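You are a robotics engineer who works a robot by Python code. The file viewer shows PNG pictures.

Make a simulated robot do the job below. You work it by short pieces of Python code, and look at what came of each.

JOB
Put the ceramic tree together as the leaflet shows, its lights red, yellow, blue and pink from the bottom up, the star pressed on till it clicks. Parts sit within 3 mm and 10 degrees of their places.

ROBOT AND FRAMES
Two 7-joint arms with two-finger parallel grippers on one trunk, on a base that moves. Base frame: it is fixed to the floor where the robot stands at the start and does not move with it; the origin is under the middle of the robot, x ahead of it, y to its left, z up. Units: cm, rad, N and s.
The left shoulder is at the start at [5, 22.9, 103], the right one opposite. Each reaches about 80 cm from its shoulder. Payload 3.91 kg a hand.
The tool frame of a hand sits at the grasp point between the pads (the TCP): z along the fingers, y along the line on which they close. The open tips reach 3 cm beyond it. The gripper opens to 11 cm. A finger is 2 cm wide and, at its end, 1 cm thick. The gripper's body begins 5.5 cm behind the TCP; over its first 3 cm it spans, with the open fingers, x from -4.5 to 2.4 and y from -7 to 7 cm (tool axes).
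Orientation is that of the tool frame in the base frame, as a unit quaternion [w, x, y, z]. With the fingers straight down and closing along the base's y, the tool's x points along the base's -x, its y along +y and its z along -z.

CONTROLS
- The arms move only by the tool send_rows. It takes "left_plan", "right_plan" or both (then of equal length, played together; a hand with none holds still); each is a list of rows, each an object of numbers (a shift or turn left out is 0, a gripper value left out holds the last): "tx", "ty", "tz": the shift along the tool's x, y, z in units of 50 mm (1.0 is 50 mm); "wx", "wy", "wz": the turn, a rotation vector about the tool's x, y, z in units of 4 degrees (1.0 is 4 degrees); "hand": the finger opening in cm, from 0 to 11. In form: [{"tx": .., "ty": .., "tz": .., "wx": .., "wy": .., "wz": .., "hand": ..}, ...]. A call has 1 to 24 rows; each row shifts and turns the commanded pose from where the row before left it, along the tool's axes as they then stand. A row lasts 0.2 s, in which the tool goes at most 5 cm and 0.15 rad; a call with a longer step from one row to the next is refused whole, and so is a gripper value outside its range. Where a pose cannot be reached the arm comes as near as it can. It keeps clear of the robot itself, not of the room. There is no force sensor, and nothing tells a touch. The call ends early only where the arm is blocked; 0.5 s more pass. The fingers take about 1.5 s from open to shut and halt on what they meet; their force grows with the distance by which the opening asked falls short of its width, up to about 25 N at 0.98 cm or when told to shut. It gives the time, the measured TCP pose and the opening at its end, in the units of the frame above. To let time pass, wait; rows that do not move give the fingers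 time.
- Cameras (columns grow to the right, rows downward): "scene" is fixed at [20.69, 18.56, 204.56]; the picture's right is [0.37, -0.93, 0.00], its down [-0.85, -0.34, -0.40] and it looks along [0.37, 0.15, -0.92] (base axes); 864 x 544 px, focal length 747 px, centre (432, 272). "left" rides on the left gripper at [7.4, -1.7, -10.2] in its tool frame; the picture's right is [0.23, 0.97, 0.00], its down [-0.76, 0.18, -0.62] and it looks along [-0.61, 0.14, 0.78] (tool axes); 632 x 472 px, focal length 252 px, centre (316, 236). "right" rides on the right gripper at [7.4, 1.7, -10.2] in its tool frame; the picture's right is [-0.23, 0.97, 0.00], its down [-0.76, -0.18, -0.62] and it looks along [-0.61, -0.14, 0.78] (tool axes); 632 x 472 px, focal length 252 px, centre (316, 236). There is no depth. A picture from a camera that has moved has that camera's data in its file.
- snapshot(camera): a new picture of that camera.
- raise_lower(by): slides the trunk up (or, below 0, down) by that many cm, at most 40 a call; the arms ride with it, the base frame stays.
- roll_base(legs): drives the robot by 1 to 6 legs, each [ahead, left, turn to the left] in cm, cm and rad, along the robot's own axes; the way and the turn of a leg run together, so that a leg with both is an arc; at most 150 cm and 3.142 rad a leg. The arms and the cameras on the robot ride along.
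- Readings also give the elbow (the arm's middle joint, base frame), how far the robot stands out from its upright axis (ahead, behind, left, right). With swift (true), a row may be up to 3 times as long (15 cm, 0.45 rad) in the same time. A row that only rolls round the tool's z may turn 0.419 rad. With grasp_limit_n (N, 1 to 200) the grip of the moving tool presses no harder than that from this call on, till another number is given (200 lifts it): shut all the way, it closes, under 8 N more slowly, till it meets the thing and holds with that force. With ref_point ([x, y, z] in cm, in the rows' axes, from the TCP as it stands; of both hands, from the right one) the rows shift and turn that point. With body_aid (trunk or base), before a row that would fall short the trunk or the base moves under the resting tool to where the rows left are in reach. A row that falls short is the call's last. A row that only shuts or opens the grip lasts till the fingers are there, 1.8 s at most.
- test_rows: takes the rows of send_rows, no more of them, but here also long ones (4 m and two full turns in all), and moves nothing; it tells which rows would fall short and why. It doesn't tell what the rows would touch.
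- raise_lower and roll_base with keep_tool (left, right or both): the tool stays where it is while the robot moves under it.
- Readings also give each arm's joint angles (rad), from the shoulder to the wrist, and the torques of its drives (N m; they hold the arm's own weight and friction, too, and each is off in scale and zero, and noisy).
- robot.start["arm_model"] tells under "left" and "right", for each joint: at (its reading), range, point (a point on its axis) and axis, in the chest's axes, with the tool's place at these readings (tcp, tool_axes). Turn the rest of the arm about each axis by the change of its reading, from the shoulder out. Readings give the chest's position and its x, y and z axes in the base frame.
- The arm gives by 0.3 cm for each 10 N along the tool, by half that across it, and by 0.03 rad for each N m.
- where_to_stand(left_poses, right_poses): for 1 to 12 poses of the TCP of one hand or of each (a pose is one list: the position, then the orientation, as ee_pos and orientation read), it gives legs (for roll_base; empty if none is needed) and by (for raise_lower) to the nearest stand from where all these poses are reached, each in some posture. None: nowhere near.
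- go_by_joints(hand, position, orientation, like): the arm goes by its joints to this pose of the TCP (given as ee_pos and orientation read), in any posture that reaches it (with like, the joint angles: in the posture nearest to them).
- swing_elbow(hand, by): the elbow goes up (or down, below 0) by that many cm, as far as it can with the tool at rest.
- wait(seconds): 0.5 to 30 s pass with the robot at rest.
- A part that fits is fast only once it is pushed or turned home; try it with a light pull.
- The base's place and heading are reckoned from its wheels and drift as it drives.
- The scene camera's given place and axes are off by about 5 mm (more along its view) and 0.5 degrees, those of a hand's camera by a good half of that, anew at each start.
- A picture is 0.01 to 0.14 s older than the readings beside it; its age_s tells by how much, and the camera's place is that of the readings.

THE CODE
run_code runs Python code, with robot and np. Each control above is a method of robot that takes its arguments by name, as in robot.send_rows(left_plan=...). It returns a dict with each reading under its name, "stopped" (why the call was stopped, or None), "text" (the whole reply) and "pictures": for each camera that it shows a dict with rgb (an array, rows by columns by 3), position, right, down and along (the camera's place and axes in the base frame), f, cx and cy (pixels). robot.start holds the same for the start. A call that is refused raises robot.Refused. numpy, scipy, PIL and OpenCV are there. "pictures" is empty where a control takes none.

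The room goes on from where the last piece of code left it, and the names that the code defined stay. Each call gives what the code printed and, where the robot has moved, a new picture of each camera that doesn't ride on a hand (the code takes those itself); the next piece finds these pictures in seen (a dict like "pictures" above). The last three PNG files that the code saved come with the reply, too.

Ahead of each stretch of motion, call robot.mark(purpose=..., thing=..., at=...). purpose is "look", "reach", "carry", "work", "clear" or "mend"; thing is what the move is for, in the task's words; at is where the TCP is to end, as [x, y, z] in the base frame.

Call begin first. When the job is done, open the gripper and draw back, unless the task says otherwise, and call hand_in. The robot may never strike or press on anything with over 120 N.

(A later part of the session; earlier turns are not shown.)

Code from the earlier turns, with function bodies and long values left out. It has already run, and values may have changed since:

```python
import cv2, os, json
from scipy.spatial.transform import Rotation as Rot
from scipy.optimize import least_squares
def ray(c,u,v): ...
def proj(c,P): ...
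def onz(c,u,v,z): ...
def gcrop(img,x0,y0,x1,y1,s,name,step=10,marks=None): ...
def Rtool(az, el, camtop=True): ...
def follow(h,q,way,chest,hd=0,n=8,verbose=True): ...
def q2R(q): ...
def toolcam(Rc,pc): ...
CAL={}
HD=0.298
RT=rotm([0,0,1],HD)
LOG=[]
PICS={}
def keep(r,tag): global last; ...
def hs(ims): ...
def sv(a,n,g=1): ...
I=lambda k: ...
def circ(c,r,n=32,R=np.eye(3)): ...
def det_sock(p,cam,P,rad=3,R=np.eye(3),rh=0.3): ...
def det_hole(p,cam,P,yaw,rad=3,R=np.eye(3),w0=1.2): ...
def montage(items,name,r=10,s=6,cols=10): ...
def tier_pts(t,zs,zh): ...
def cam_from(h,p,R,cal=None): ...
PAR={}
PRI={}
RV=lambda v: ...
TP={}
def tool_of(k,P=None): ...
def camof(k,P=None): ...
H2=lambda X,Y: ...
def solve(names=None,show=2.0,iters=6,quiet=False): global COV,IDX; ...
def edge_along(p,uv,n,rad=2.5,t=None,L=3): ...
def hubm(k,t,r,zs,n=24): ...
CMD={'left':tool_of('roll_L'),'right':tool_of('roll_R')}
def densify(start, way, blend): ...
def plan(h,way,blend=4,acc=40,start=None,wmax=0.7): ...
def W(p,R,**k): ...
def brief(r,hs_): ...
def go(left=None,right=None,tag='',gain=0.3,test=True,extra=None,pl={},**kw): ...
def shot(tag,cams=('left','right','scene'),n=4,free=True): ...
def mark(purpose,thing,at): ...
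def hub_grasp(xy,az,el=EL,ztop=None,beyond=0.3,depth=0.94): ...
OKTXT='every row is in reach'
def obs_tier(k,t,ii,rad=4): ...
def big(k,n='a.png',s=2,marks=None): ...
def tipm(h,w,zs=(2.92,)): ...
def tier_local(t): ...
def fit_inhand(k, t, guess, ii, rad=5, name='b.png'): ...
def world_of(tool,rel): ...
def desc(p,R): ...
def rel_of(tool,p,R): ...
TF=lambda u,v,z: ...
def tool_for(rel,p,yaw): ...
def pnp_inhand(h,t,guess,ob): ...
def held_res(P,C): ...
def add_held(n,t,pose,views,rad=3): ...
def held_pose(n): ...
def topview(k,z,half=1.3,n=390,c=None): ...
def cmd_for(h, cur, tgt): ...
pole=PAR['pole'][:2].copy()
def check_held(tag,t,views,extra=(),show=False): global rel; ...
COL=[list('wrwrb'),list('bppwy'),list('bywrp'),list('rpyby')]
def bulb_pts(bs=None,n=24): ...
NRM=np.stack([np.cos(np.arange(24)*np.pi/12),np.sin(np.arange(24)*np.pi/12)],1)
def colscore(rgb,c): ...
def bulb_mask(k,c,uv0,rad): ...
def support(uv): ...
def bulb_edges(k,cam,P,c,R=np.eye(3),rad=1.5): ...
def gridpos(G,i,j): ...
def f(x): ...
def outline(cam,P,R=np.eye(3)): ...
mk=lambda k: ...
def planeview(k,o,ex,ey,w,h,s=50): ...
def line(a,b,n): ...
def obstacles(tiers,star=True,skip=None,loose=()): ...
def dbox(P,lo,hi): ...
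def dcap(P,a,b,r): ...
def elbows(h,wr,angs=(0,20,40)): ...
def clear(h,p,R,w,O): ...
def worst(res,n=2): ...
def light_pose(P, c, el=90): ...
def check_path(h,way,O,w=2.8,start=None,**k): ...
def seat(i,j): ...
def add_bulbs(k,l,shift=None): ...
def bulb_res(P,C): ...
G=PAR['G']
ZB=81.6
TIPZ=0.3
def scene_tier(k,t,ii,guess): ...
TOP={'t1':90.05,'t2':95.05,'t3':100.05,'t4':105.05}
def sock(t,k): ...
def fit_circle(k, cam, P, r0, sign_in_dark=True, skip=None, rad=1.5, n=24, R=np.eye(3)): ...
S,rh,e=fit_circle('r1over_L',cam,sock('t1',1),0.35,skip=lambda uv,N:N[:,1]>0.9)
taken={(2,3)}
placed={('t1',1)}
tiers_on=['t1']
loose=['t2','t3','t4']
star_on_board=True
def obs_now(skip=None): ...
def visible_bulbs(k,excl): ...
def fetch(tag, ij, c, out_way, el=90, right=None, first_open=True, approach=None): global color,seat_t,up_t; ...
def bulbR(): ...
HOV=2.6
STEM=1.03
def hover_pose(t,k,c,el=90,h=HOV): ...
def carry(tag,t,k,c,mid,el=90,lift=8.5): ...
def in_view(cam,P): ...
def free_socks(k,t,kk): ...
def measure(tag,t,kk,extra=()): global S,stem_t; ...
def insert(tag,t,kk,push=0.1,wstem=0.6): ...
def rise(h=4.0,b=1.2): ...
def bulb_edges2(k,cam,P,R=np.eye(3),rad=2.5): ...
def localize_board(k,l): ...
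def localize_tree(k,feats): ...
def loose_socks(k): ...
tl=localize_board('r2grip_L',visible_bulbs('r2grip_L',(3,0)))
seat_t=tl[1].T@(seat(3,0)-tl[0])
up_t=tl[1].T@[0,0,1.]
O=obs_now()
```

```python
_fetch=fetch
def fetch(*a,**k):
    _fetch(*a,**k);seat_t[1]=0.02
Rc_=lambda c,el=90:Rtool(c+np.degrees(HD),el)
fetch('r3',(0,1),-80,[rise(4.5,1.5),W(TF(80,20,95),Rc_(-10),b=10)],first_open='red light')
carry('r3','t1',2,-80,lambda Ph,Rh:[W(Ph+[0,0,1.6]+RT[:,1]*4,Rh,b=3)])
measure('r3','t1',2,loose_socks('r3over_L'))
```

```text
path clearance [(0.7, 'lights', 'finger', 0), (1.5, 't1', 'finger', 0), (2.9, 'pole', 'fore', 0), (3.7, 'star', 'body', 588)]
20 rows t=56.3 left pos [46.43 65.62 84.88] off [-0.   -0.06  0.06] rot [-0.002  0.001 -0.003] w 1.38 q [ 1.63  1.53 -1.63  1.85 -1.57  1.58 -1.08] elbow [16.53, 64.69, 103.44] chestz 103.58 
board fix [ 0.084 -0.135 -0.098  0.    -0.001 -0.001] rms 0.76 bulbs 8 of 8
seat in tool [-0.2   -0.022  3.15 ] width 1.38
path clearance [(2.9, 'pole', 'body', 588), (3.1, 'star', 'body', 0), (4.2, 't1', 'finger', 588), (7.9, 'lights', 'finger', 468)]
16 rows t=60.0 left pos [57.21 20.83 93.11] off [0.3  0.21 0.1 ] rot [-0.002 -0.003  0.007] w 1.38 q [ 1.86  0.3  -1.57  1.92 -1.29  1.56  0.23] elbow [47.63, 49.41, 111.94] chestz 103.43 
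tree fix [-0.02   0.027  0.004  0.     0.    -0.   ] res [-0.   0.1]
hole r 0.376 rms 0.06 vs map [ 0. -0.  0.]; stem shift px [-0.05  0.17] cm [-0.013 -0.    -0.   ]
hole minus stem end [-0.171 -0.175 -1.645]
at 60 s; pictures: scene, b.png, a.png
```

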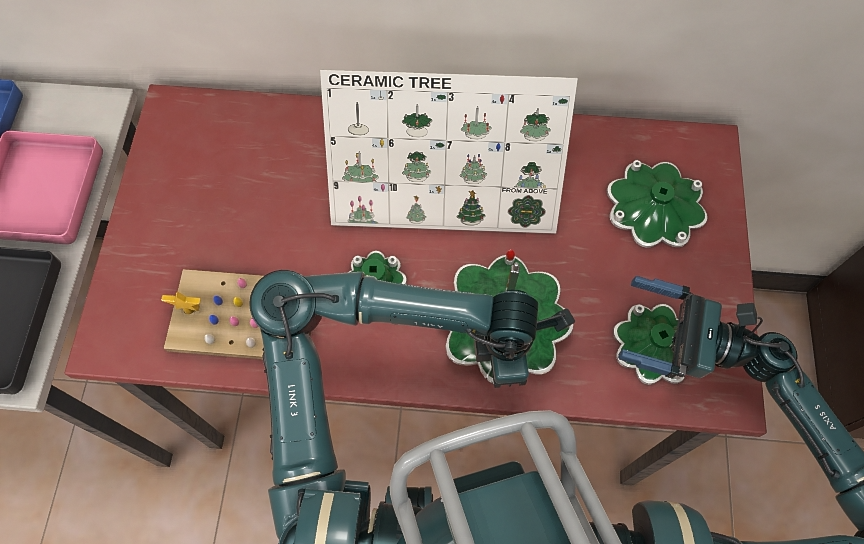

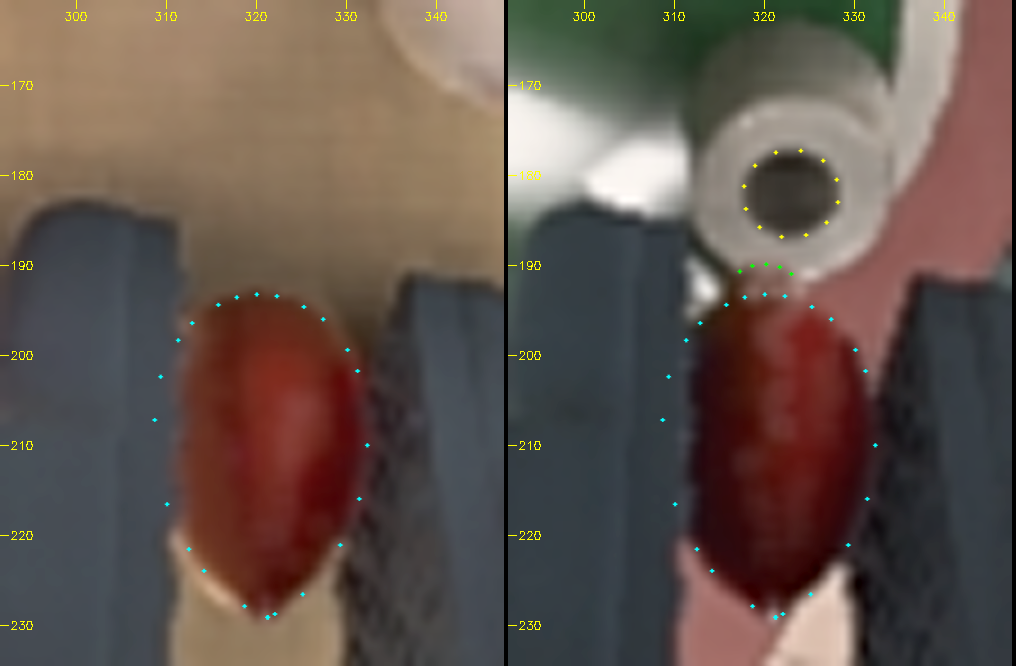

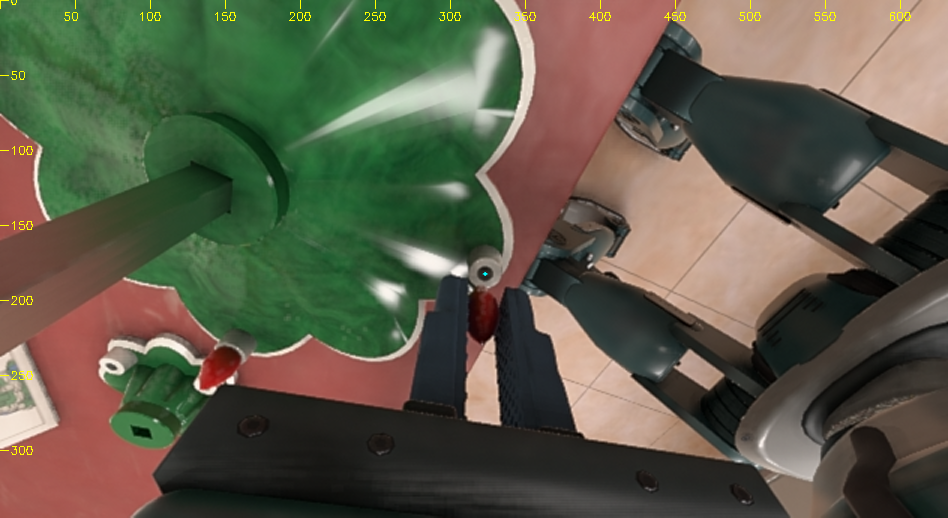

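```python
print(insert('r3','t1',2))
wr=[W(TF(76,-31,100),Rc_(35,12),b=10),W(TF(88,-36,98),Rc_(-5,32),hand=6.5)]
CMD['right']=(0.5*(tool_of('roll_R')[0]+np.array(last['right_ee_pos'])),tool_of('roll_R')[1])
rows,_,_=plan('right',wr);print(len(rows),robot.test_rows(right_plan=rows)['text'])
check_path('right',wr,obs_now(),w=11)
chT=np.array([26.07,3.02,103.35])
def hgT(xy,az,ztop=85.05): 
    p,R=hub_grasp(xy,az,ztop=ztop);return RT.T@p,RT.T@R
q=follow('right',np.array(last['right_joint angles']),[('w',RT.T@wr[0]['p'],RT.T@wr[0]['R']),('wait',RT.T@wr[1]['p'],RT.T@wr[1]['R']),('t2',*hgT(PAR['t2'][:2],-0.1)),('up',[80,-20,112],Rtool(-5,32)),('pole',*hgT(pole,14.5,113)),('down',*hgT(pole,14.5,95)),
 ('back',[65,-10,101],Rtool(10,35)),('t3pre',[65,-27,93],Rtool(29.7,32)),('t3',*hgT(PAR['t3'][:2],46.8)),('up',[69,-20,114],Rtool(15,32)),('pole',*hgT(pole,14.5,113))],chT)
```

```text
5 rows t=61.3 left pos [56.78 20.56 90.34] off [-0.13 -0.05  0.03] rot [-0.    -0.001  0.003] w 1.38 q [ 1.81  0.3  -1.61  1.95 -1.34  1.52  0.25] elbow [48.23, 49.37, 110.56] chestz 103.43 
slip px 0 0 match 0.94 z over command 0.03 dtorque [ 0.2 -0.5 -0.3  0.8  0.1  0.   0.1]
True
15 every row is in reach
path clearance [(9.1, 'looset3', 'body', 0), (12.7, 'looset2', 'finger', 588), (14.7, 't1', 'finger', 0), (17.6, 'pole', 'finger', 0)]
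w          err 0.00 margin 0.52 [ 0.44  1.64 -0.47  1.98 -0.59  0.28 -0.97] elbow [ 32. -51. 105.]
wait       err 0.00 margin 0.54 [ 1.19  1.09 -0.92  1.68 -2.29  1.05  0.66] elbow [ 46. -47.  99.]
t2         err 0.00 margin 0.30 [ 1.56  0.65 -1.78  1.33 -2.56  0.96  1.43] elbow [ 57. -37. 103.]
up         err 0.00 margin 0.34 [ 2.06  0.91 -1.54  1.94 -2.05  1.4   1.13] elbow [ 49. -43. 113.]
pole       err 0.00 margin 0.45 [ 2.4   0.28 -1.64  1.91 -1.77  1.55  1.67] elbow [ 52. -26. 126.]
down       err 0.00 margin 0.36 [ 2.13  0.17 -1.9   2.16 -2.15  1.54  2.1 ] elbow [ 58. -23. 119.]
back       err 2.23 margin 0.00 [ 2.04  0.89 -1.61  2.51 -2.1   1.45  1.56] elbow [ 50. -43. 113.]
t3pre      err 6.08 margin 0.00 [ 1.23  1.84 -1.29  2.43 -1.71  0.47  0.19] elbow [ 25. -50. 106.]
t3         err 0.00 margin 0.09 [ 1.    1.62 -1.29  2.32 -2.24  0.38  0.57] elbow [ 32. -51. 104.]
up         err 0.00 margin 0.09 [ 1.84  1.17 -1.02  2.22 -1.74  1.44  0.82] elbow [ 44. -48. 108.]
pole       err 0.00 margin 0.28 [ 2.4   0.28 -1.64  1.91 -1.77  1.55  1.67] elbow [ 52. -26. 126.]
at 61 s; pictures: scene, c.png
```

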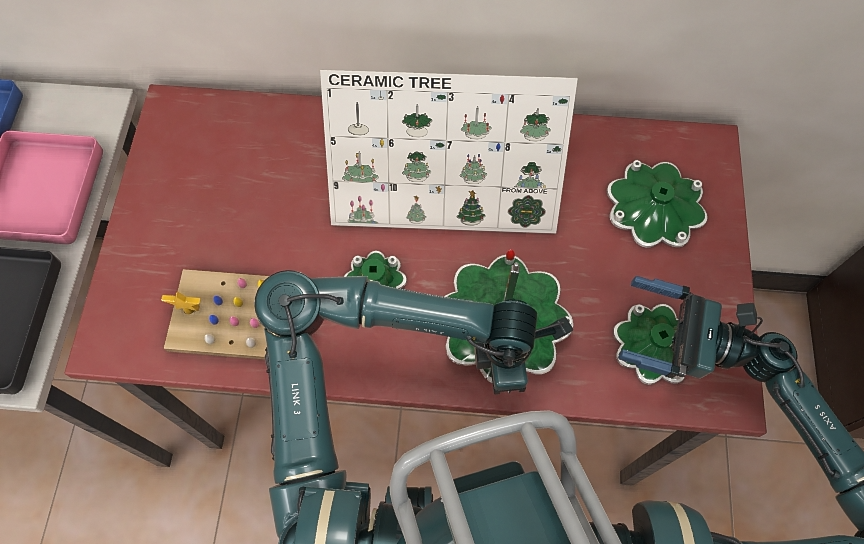

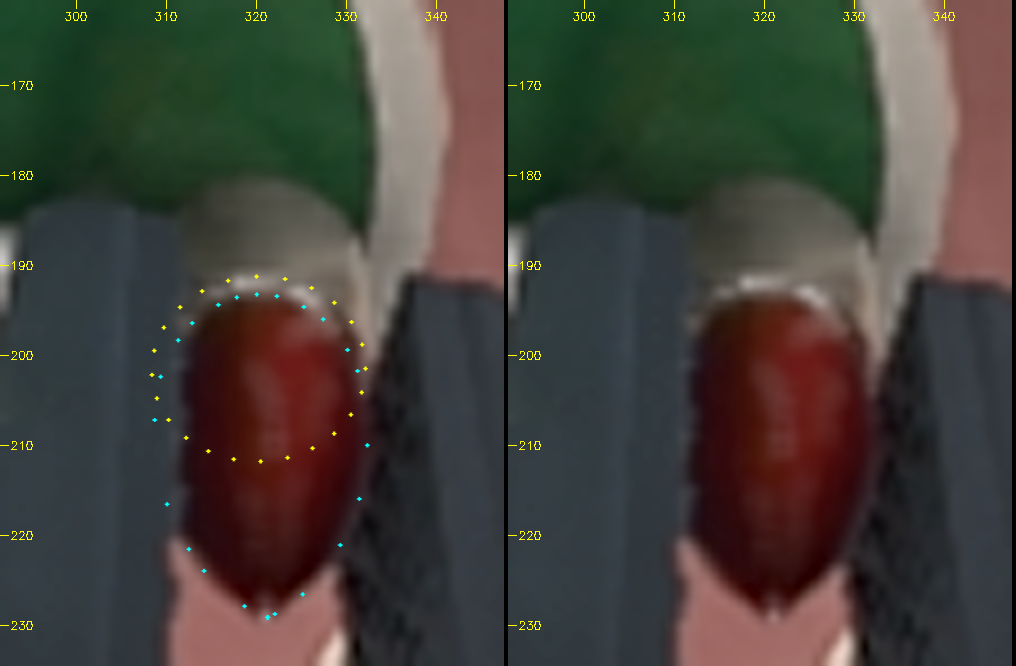

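```python
def light_pose(P,c,el=90):
    R=Rtool(c+np.degrees(HD),el);a=np.radians(c)+HD;s=np.cos(np.radians(el))
    return np.array(P)+[0,0,TIPZ+0.6*abs(s)]-2.92*R[:,2]+1.1*s*np.array([np.cos(a),np.sin(a),0]),R
fetch('r4',(0,3),0,[rise(4.5,1.5),W(TF(62,22,94.5),Rc_(-45,84),b=10)],el=72,first_open='red light',right=wr)
shot('wait2',cams=('right','scene'))
HOV=3.4
def hover_pose(t,k,c,el=90,h=None):
    R=Rtool(c+np.degrees(HD),el);return sock(t,k)+[0,0,HOV]-R@seat_t,R
Ph,Rh=hover_pose('t1',3,0,72);p,R=CMD['left']
mid=lambda Ph,Rh:[W(TF(60,14,96),Rh,b=6),W(TF(60,-8.5,96),Rh,b=5),W(Ph+[0,0,1.2]-RT[:,0]*1.5,Rh,b=1.5)]
way=[W(p+[0,0,2.0],R,v=8,b=0.4),W(p+[0,0,8.5],R,b=5.5)]+mid(Ph,Rh)+[W(Ph,Rh,v=12)]
check_path('left',way,obs_now(),w=1.4);rows,_,_=plan('left',way);print(len(rows),robot.test_rows(left_plan=rows[:24])['text'])
_=big('r4grip_L');_=big('wait2_R','b.png')
```

```text
path clearance [(0.7, 'lights', 'finger', 0), (1.5, 't1', 'finger', 0), (2.2, 'pole', 'cam', 132), (9.6, 'star', 'body', 588)]
17 rows t=66.3 left pos [47.99 58.66 85.01] off [-0.02  0.01  0.15] rot [ 0.    -0.    -0.005] w 2.76 q [ 1.7   1.64 -1.7   2.22 -1.76  1.31  0.6 ] elbow [12.99, 63.75, 103.09] chestz 103.28 
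t=66.3 right pos [94.47 -8.61 97.89] off [-0.22 -0.03 -0.11] rot [-0.001  0.    -0.003] w 6.53 q [ 1.    0.99 -0.62  1.69 -2.37  1.16  0.55] elbow [58.23, -29.51, 94.89] chestz 103.28 
board fix [ 0.078  0.005 -0.045  0.001  0.     0.001] rms 0.88 bulbs 5 of 5
seat in tool [-0.493  0.006  3.309] width 1.41
path clearance [(2.8, 'lights', 'finger', 396), (3.5, 'pole', 'body', 588), (5.3, 't1', 'finger', 588), (9.1, 'star', 'body', 0)]
18 every row is in reach
at 68 s; pictures: scene, a.png, b.png
```

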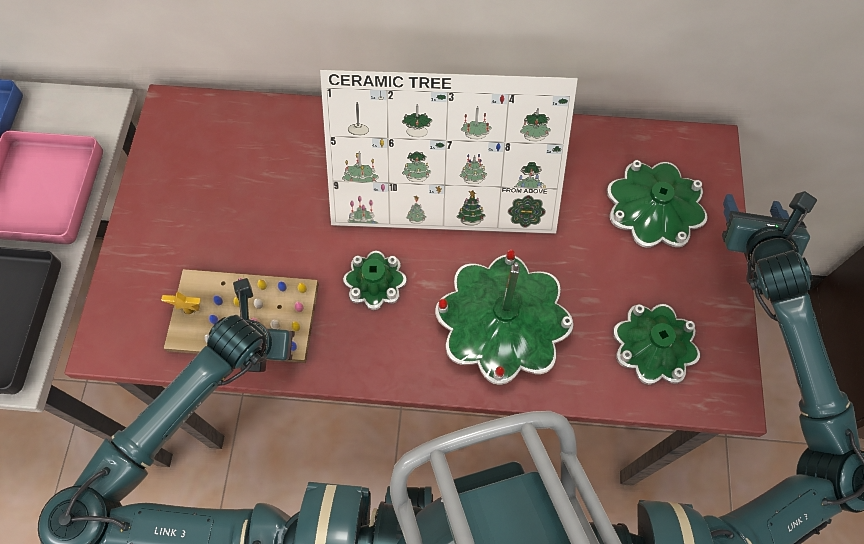

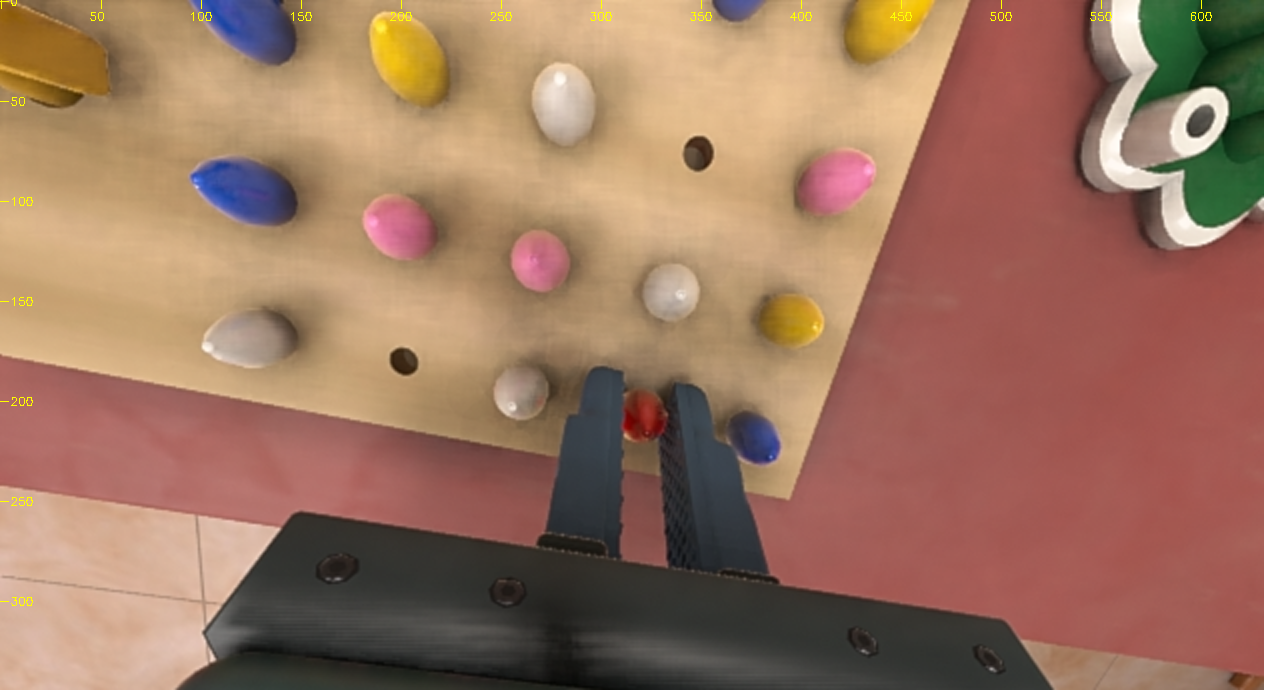

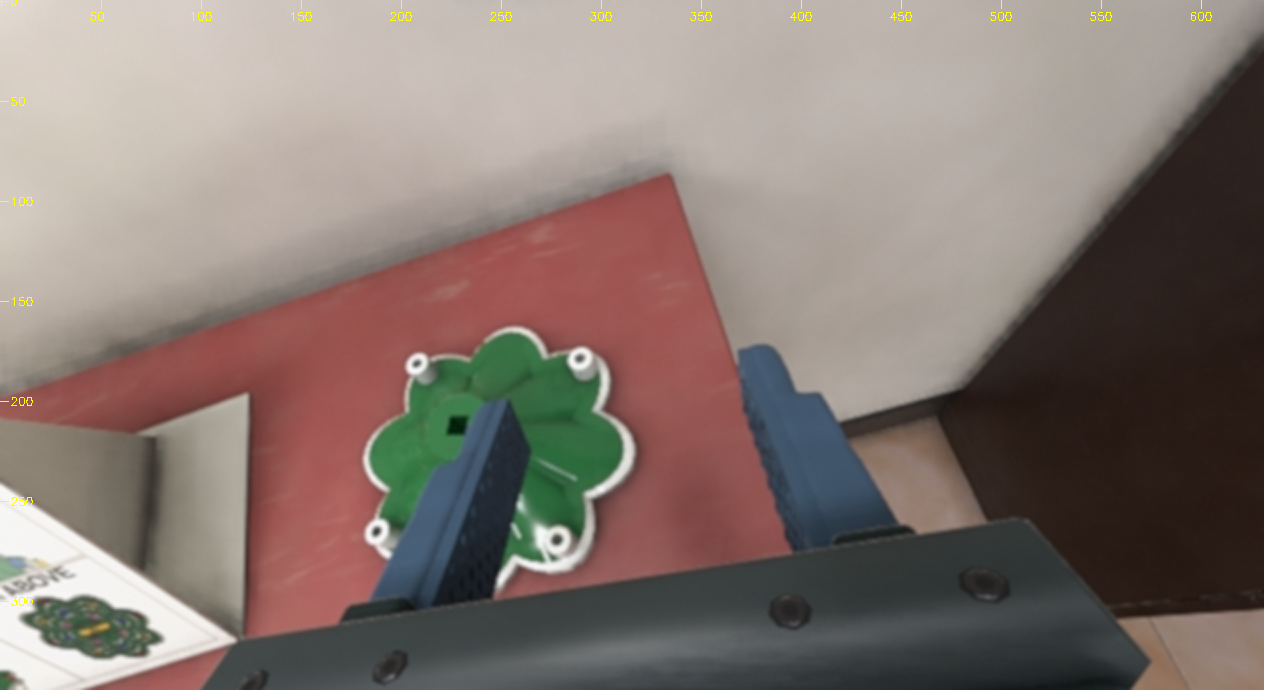

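```python
carry('r4','t1',3,0,mid,el=72)
measure('r4','t1',3,loose_socks('r4over_L'))
```

```text
path clearance [(2.8, 'lights', 'finger', 396), (3.5, 'pole', 'body', 588), (5.3, 't1', 'finger', 588), (9.1, 'star', 'body', 0)]
18 rows t=71.9 left pos [68.77 13.21 93.92] off [-0.23  0.05 -0.04] rot [-0.001  0.001  0.003] w 1.41 q [ 1.9  -0.05 -1.65  1.49 -1.54  1.5   1.54] elbow [51.51, 38.99, 113.37] chestz 103.23 
tree fix [ 0.056  0.086 -0.002 -0.     0.    -0.001] res [-0.2 -0.9 -0.   0.3  0.1  0.5]
hole r 0.445 rms 0.65 vs map [-0.03 -0.03  0.  ]; stem shift px [-1.59 -2.3 ] cm [ 0.125 -0.14   0.041]
hole minus stem end [ 0.015 -0.33  -2.336]
at 72 s; pictures: scene, b.png, a.png
```

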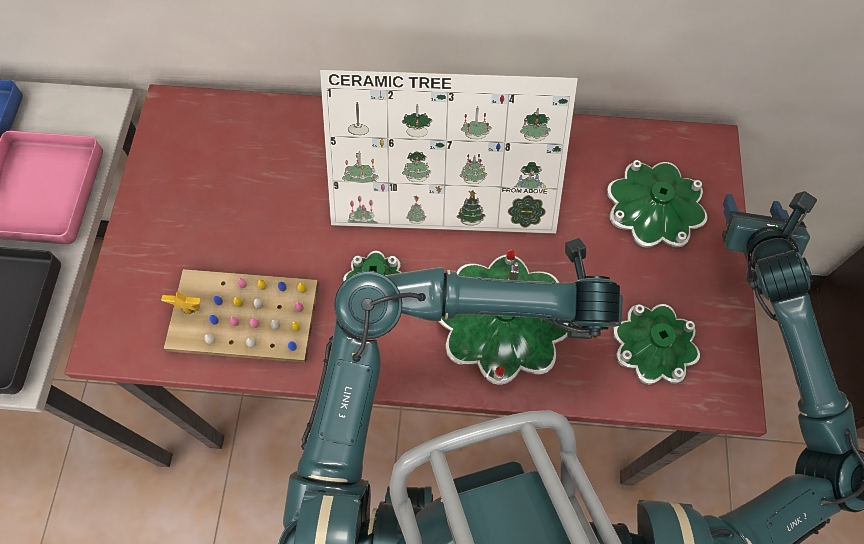

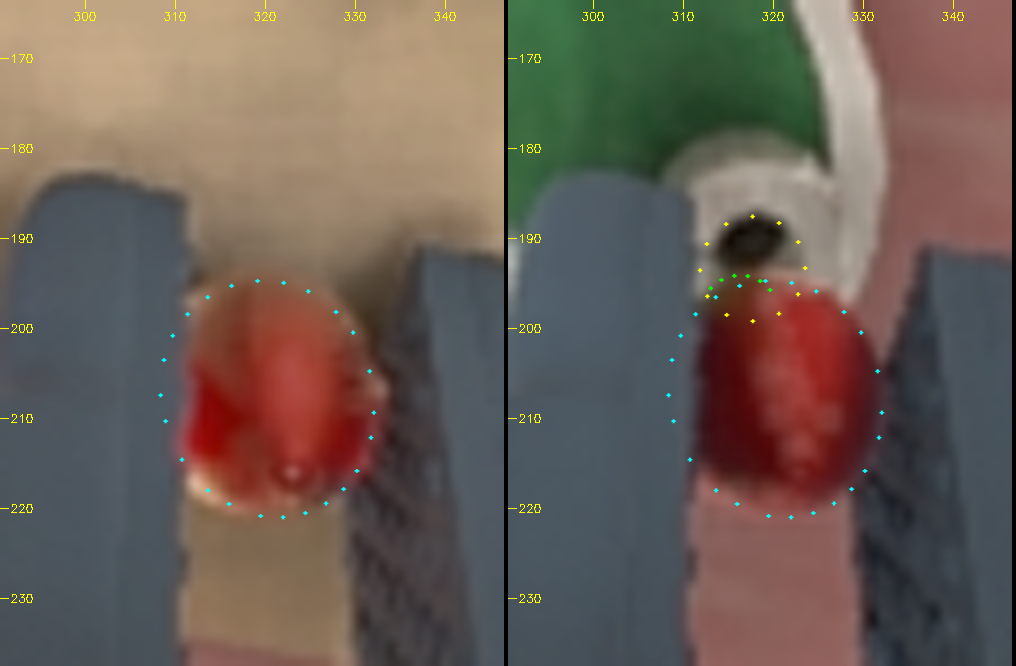

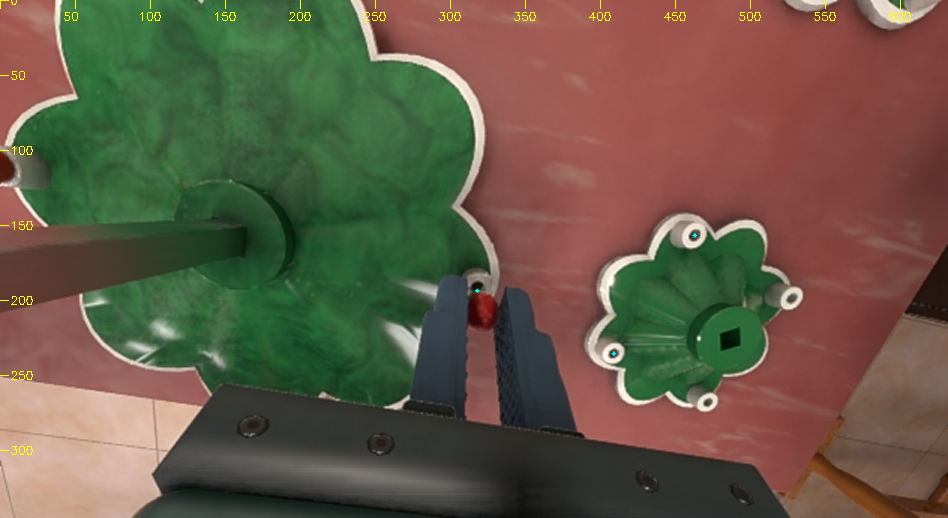

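```python
def fit_arc(k,cam,P,r,keepf,n=36):
    P=np.array(P,float)
    for it in range(3):
        uv=proj(cam,circ(P,r,n));N=uv-uv.mean(0);N/=np.linalg.norm(N,axis=1)[:,None];ok=keepf(N)
        E=np.array([edge_along(PICS[k],u,nn,1.5,L=0.01)[0] for u,nn in zip(uv[ok],N[ok])])
        o=least_squares(lambda x:((proj(cam,circ(P+[x[0],x[1],0],r,n))[ok]-E)*N[ok]).sum(1),[0,0],loss='soft_l1',f_scale=0.3);P=P+[*o.x,0]
    return P,np.sqrt(np.mean(o.fun**2))
k='r4over_L';t3p=tier_pts(PAR['t3'],*PAR['z'])
PAR.pop('d_'+k);cam=camof(k);ob=[]
for P in t3p[:4]:
    uv,_=det_sock(PICS[k],cam,P,4,rh=0.35);ob.append((P,uv))
ob.append((t3p[4],det_hole(PICS[k],cam,t3p[4],PAR['t3'][2],4)[0]))
Q,e=fit_arc(k,cam,onz(cam,317.8,192,sock('t1',3)[2]),0.36,lambda N:N[:,1]<-0.3);print('arc',proj(cam,Q),e)
p,R=TP[k]
o=least_squares(lambda x:np.concatenate([(proj(cam_from('left',p+x[:3],RV(x[3:])@R),P)[0]-uv)/0.4 for P,uv in ob]+[x[:3]/0.1,x[3:]/0.002]),np.zeros(6));PAR['d_'+k]=o.x;print(o.x,o.fun[:-6].round(1))
cam=camof(k);print('map predicts',proj(cam,sock('t1',3)))
S=onz(cam,*proj(cam_from('left',p,R),Q)[0],sock('t1',3)[2]);tl=tool_of(k);CMD['left']=tl
print(S-sock('t1',3),'hole minus stem',S-(tl[0]+tl[1]@(seat_t-STEM*up_t)))
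sv(gcrop(I(k),295,168,345,225,16,None,10,[(*u,(255,255,0)) for u in np.vstack([proj(cam,circ(S,0.36,12)),proj(cam,circ(S,0.76,24))])]),'b.png',0.8)
```

```text
arc [[317.963 192.051]] 0.19626615334724937
[ 0.023  0.054  0.003  0.    -0.     0.   ] [-0.1 -0.3 -0.1  0.1  0.1  0.1  0.  -0.1 -0.   0.1]
map predicts [[317.485 192.332]]
[ 0.036 -0.021  0.   ] hole minus stem [ 0.2   -0.124 -2.342]
at 72 s; pictures: b.png
```

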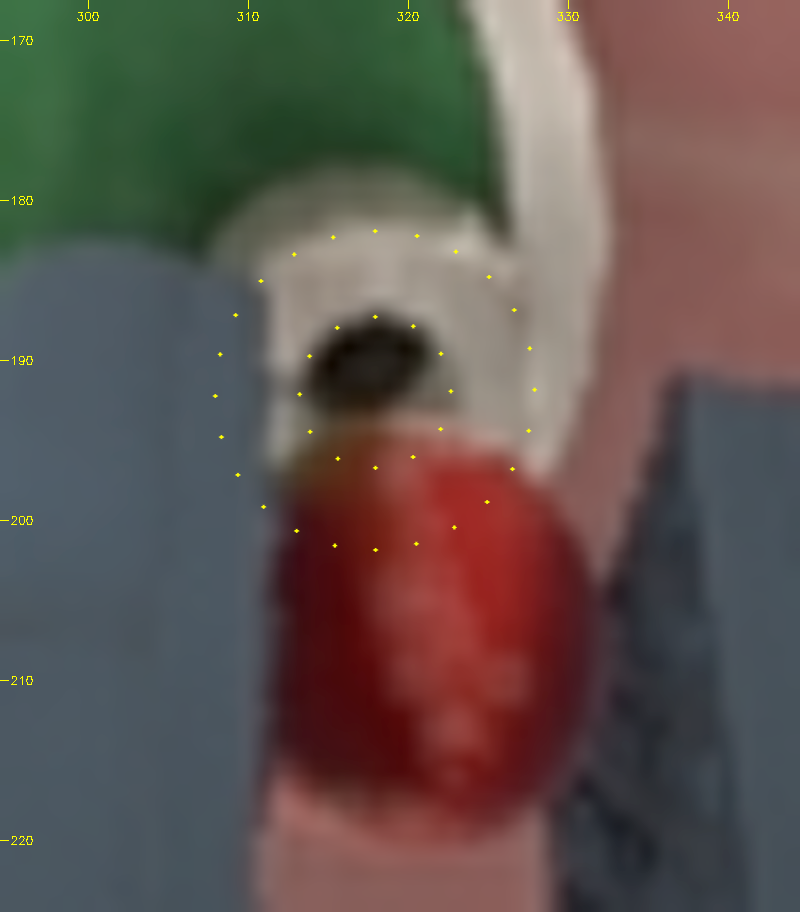

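```python
seat_t=seat_t+tl[1].T@(0.03*RT[:,0])
print(insert('r4','t1',3,wstem=0))
items=obs_tier('wait2_R','t2',range(5),5);montage(items,'a.png')
```

```text
6 rows t=73.9 left pos [69.14 13.07 90.66] off [ 0.13 -0.06  0.2 ] rot [ 0.002 -0.001 -0.001] w 1.41 q [ 1.85 -0.06 -1.7   1.5  -1.59  1.44  1.57] elbow [51.88, 39.04, 111.56] chestz 103.24 
slip px 0 0 match 0.9 z over command 0.2 dtorque [-1.  -0.7 -0.9  0.3  0.1 -0.   0. ]
True
wait2_R t2 hole yaw-sock 45.8 w 1.02
at 74 s; pictures: scene, c.png, a.png
```

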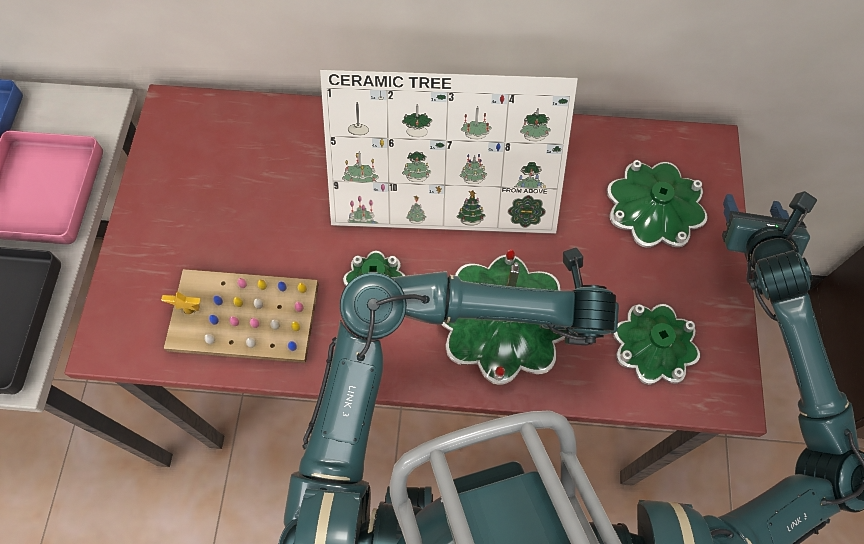

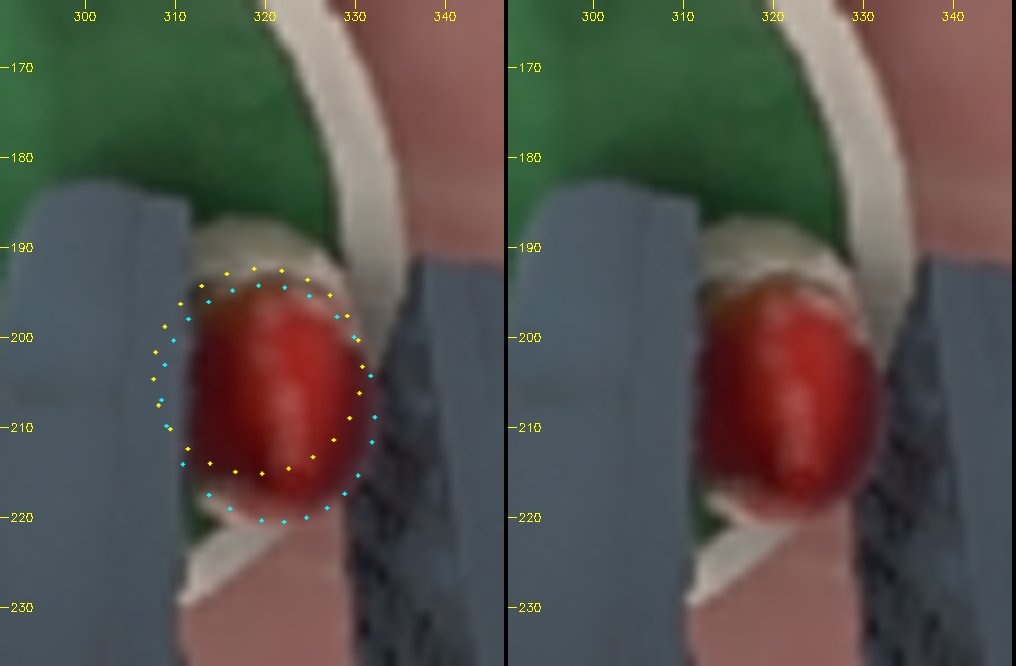

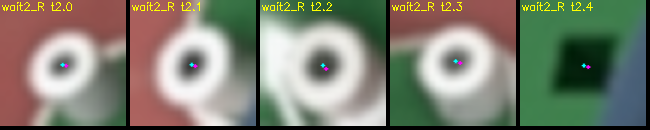

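```python
for t in ('t2','t3'):
  for k in range(4):
    O={'pole':obstacles([])['pole']}
    print(t,k,[(c,)+clear('left',*light_pose(sock(t,k),c),2.8,O)['pole'] for c in range(-180,91,15) if clear('left',*light_pose(sock(t,k),c),2.8,O)['pole'][0]>1.0])
solve(names=['d_wait2_R','right'],quiet=True,show=3);print(PAR['right'],PAR['d_wait2_R'])
CMD['right']=tool_of('wait2_R')
AZ2=np.degrees(PAR['t2'][2])-45
Pg,Rg=hub_grasp(PAR['t2'][:2],AZ2,depth=0.98);fw=np.array([np.cos(np.radians(AZ2)),np.sin(np.radians(AZ2)),0]);Ppre=Pg-2*fw+[0,0,2.6]
p,R=CMD['left']
Pw,Rw=light_pose(seat(3,4),30)
wl=[rise(4.5,1.5),W(TF(60.5,-8.5,96),R,b=5),W(TF(60,14,96),R,b=6),W(Pw+[0,0,7.5],Rw)]
wr=[W(Ppre-2*fw+[0,0,3],Rg,b=3),W(Ppre,Rg,v=12)]
check_path('left',wl,obs_now());check_path('right',wr,obs_now(),w=6.5)
print(robot.test_rows(left_plan=plan('left',wl)[0])['text'],robot.test_rows(right_plan=plan('right',wr)[0])['text'])
```

```text
t2 0 [(-180, 1.2, 'cam'), (-120, 1.6, 'cam'), (-105, 2.9, 'wrist'), (-90, 1.9, 'body2'), (-45, 1.1, 'body'), (15, 2.2, 'body'), (30, 2.9, 'body'), (45, 2.9, 'wrist'), (60, 2.7, 'body'), (75, 1.8, 'body')]
t2 1 [(-135, 1.1, 'body'), (-105, 1.1, 'body2'), (-90, 1.2, 'cam'), (-30, 1.6, 'cam'), (-15, 2.9, 'wrist'), (0, 1.9, 'body2'), (45, 1.1, 'body')]
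t2 2 [(-165, 2.2, 'body'), (-150, 2.9, 'body'), (-135, 2.9, 'wrist'), (-120, 2.7, 'body'), (-105, 1.8, 'body'), (-45, 1.1, 'body'), (-15, 1.1, 'body2'), (0, 1.2, 'cam'), (60, 1.6, 'cam'), (75, 2.9, 'wrist'), (90, 1.9, 'body2')]
t2 3 [(-180, 1.2, 'fore'), (-135, 1.1, 'body'), (-75, 1.2, 'fore'), (-60, 1.2, 'fore'), (-45, 1.2, 'fore'), (-30, 1.2, 'fore'), (-15, 1.2, 'fore'), (45, 1.1, 'body'), (75, 1.1, 'body2'), (90, 1.2, 'fore')]
t3 0 [(-180, 2.6, 'cam'), (-165, 2.9, 'body2'), (-150, 2.2, 'body'), (-135, 1.1, 'body'), (0, 1.1, 'body')]
t3 1 [(-135, 1.5, 'body'), (-120, 2.5, 'cam'), (-105, 2.2, 'cam'), (-90, 2.6, 'cam'), (-75, 2.9, 'body2'), (-60, 2.2, 'body'), (-45, 1.1, 'body'), (90, 1.1, 'body')]
t3 2 [(-180, 1.1, 'body'), (-45, 1.5, 'body'), (-30, 2.5, 'cam'), (-15, 2.2, 'cam'), (0, 2.6, 'cam'), (15, 2.9, 'body2'), (30, 2.2, 'body'), (45, 1.1, 'body')]
t3 3 [(-90, 1.1, 'body'), (45, 1.5, 'body'), (60, 2.5, 'cam'), (75, 2.2, 'cam'), (90, 2.6, 'cam')]
rms 0.54 it 1
  big ('s_S', 'edge', 101, 1) [3.]
[ 0.058  0.123  0.427 -0.001 -0.001 -0.001] [-0.029 -0.053 -0.013 -0.001  0.001 -0.001]
path clearance [(0.7, 'lights', 'finger', 0), (1.5, 't1', 'finger', 0), (2.7, 'pole', 'fore', 0), (7.0, 'looset4', 'finger', 528)]
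path clearance [(2.4, 'looset2', 'finger', 588), (10.1, 'looset3', 'body', 588), (10.3, 'leaflet', 'body', 588), (12.2, 'lights', 'wrist', 576)]
every row is in reach every row is in reach
at 74 s; pictures: scene
```

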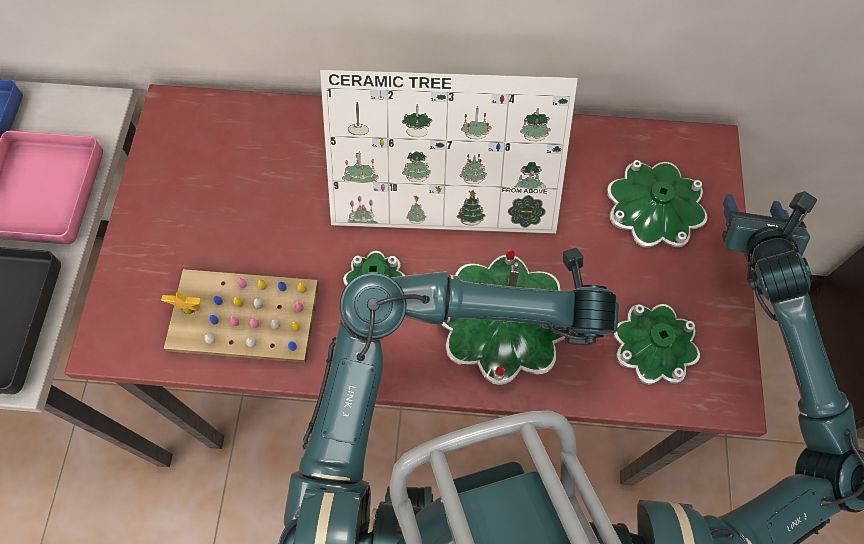

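```python
def go(left=None,right=None,tag='',gain=0.3,test=True,extra=None,pl={},delay={},**kw):
    plans={};ends={}
    for h,w in (('left',left),('right',right)):
        if w:
            plans[h],ends[h],_=plan(h,w,**pl);plans[h]=[{'tx':0}]*delay.get(h,0)+plans[h]
    if extra:
        for h in plans: plans[h]=plans[h]+extra
    N=max(len(p) for p in plans.values())
    for h in plans: plans[h]=plans[h]+[{'tx':0}]*(N-len(plans[h]))
    for i in range(0,N,24):
        a={h+'_plan':plans[h][i:i+24] for h in plans}
        if test:
            t=robot.test_rows(**a)['text']
            if not t.startswith(OKTXT): print('TEST:',t);raise RuntimeError('rows fall short')
        r=keep(robot.send_rows(**a,**kw),tag)
        if r['stopped']:
            print('STOPPED',r['stopped']);print(r['text'])
            for h in plans: CMD[h]=(np.array(r[h+'_ee_pos']),q2R(r[h+'_orientation']))
            raise RuntimeError('stopped')
    for h in plans: CMD[h]=ends[h]
    print(N,'rows',end=' ');brief(r,plans)
    for h in plans:
        p=np.array(r[h+'_ee_pos']);R=q2R(r[h+'_orientation']);c=CMD[h]
        CMD[h]=(c[0]+gain*(p-c[0]),RV(gain*Rot.from_matrix(R@c[1].T).as_rotvec())@c[1])
    return r
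mark('clear','red light',wl[0]['p']);keep(robot.send_rows(left_plan=[{'hand':2.8}]),'open')
mark('reach','second tier',Pg)
r=go(left=wl,right=wr,tag='t2pre',delay={'right':7})
shot('t2pre')
items=obs_tier('t2pre_R','t2',[0,3,4],5);montage(items,'b.png',r=16)
_=big('t2pre_R')
gcrop(I('t2pre_S'),425,240,590,395,6,'c.png');
```

```text
17 rows t=78.4 left pos [60.25 58.62 92.16] off [ 0.32  0.07 -0.16] rot [ 0.     0.    -0.005] w 2.78 q [ 1.84  1.04 -1.69  1.57 -1.44  1.68  1.05] elbow [30.79, 63.85, 107.5] chestz 103.2 
t=78.4 right pos [97.69  4.6  89.15] off [0.15 0.02 0.14] rot [-0.001  0.     0.003] w 6.53 q [ 1.14  0.62 -1.02  1.45 -2.81  1.23  1.04] elbow [63.84, -18.8, 93.27] chestz 103.2 
t2pre_R t2 hole yaw-sock 45.0 w 1.18
at 78 s; pictures: scene, b.png, a.png, c.png
```

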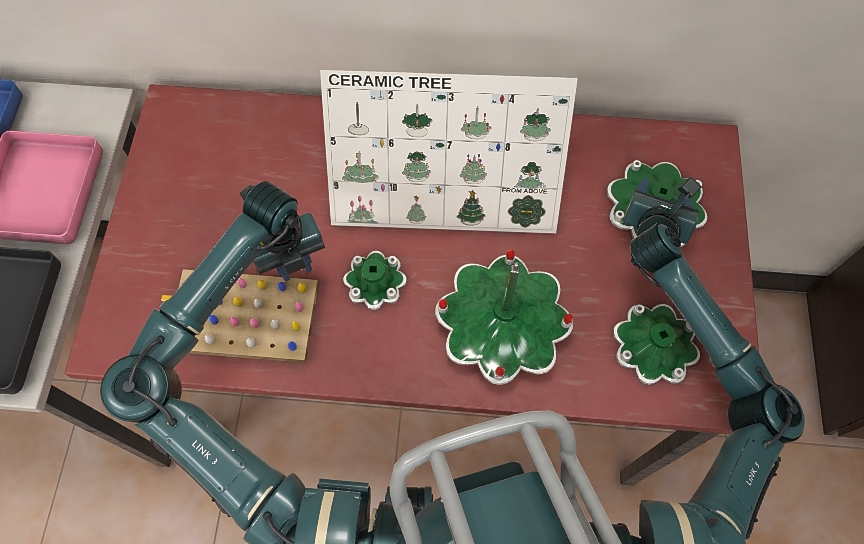

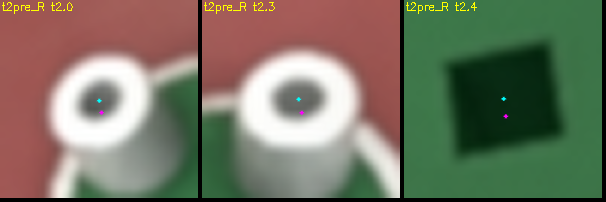

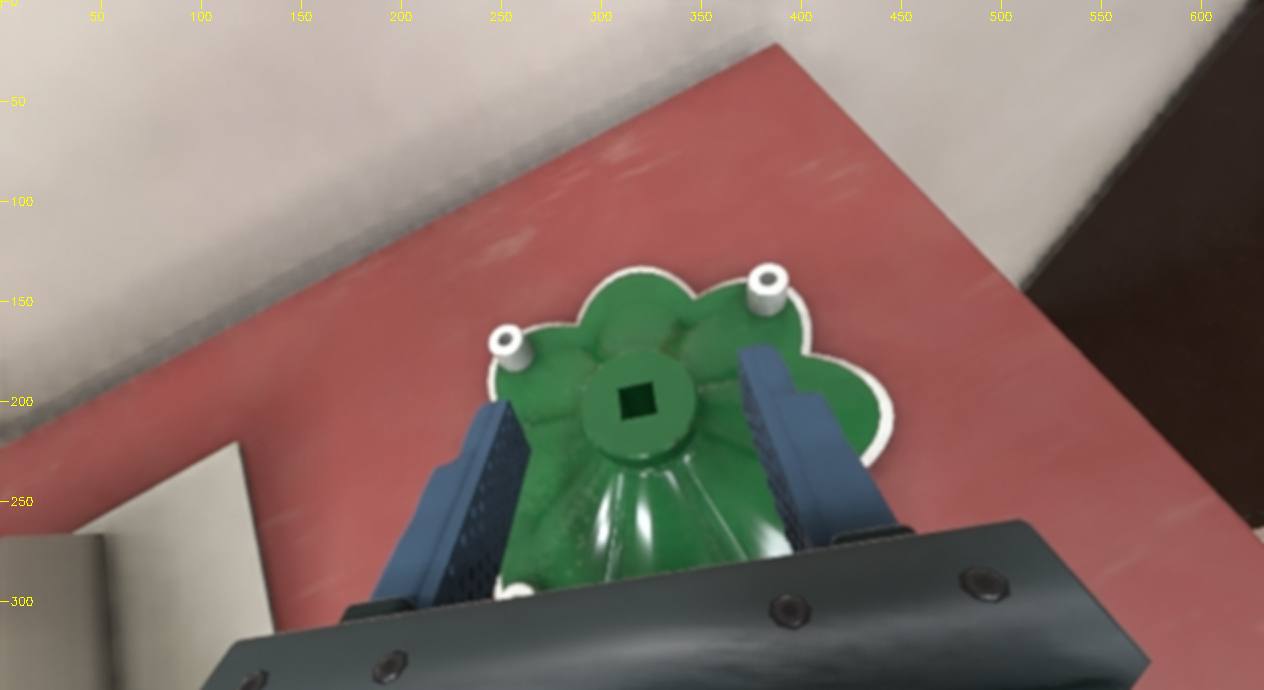

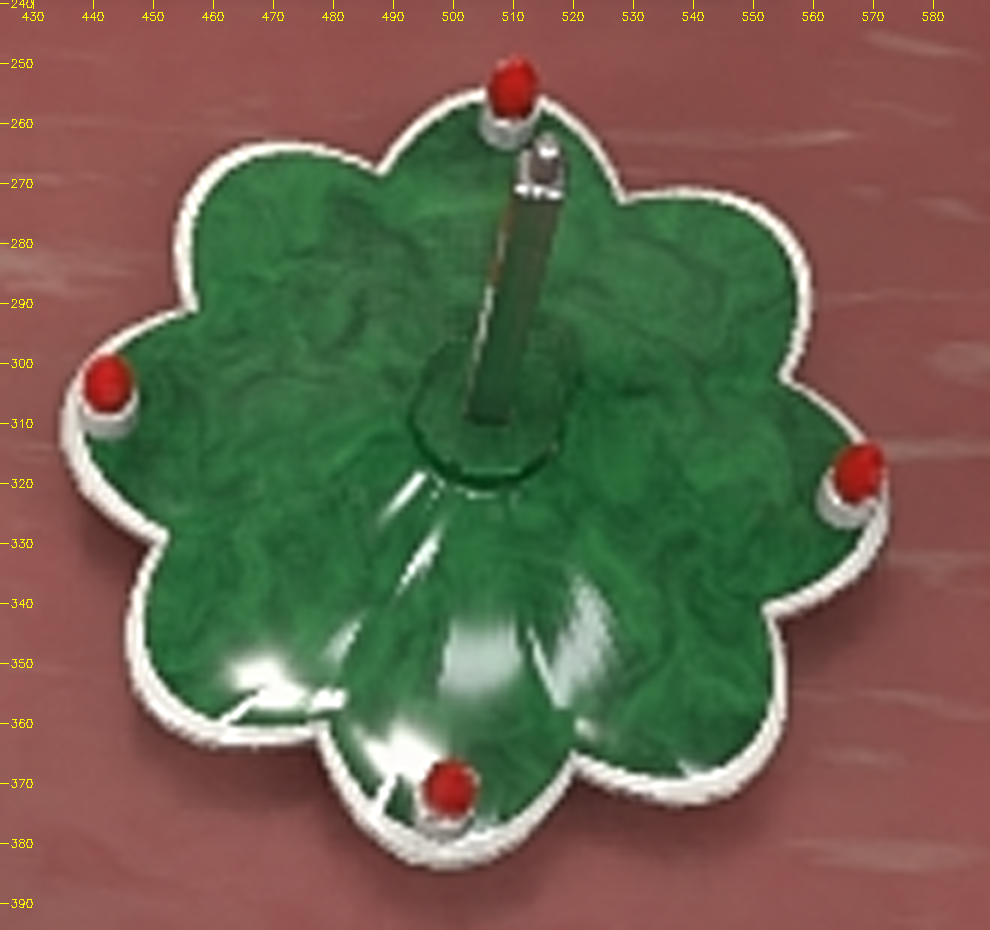

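```python
def check_lights(k,t,c,ks=range(4)):
    cam=camof(k);pts=bulb_pts();out=[]
    for kk in ks:
        P=sock(t,kk)+[0,0,G[2]-ZB];E=bulb_edges(k,cam,P,c)
        if E is None: out.append(None);continue
        r_=(E*NRM).sum(1)-support(proj(cam,P+pts));out.append((r_@NRM/12).round(1).tolist())
    print(t,'lights off px',out)
check_lights('t2pre_S','t1','r')
PICS['t2pre_R']['cmd']=None;TP.pop('t2pre_R',None)
solve(iters=2,show=3,quiet=True);G=PAR['G'];BS=list(PAR['BS'])
print(PAR['right'],PAR['left'],PAR['fw'],PAR['t2'],PAR['z'],PAR['pole'],PAR['d_t2pre_R'],G)
m=[(*u,(255,255,0)) for u in tipm('right',6.5)]+hubm('t2pre_R','t2',2.02,[PAR['z'][1],PAR['z'][1]-1.1])
sv(gcrop(I('t2pre_R'),240,160,400,250,8,None,10,m),'a.png',0.8)
CMD['right']=tool_of('t2pre_R');Pg,Rg=hub_grasp(PAR['t2'][:2],AZ2,depth=0.98)
print(robot.test_rows(right_plan=plan('right',[W(Pg,Rg,v=8)])[0])['text'])
```

```text
t1 lights off px [[5.1, -4.5], [0.0, -0.4], [0.4, -0.5], [0.1, -0.0]]
rms 0.52 it 1
[ 0.05   0.11   0.406 -0.002 -0.001 -0.001] [ 0.301 -0.432 -0.186 -0.003  0.     0.002] [0.924 2.854] [101.321   4.596   0.785   8.351] [82.277 85.071] [67.001 23.45   0.25   1.112] [-0.107  0.025 -0.055  0.     0.001 -0.   ] [45.371 69.097 82.196  0.3    3.601  3.595]
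every row is in reach
at 78 s; pictures: scene, a.png
```

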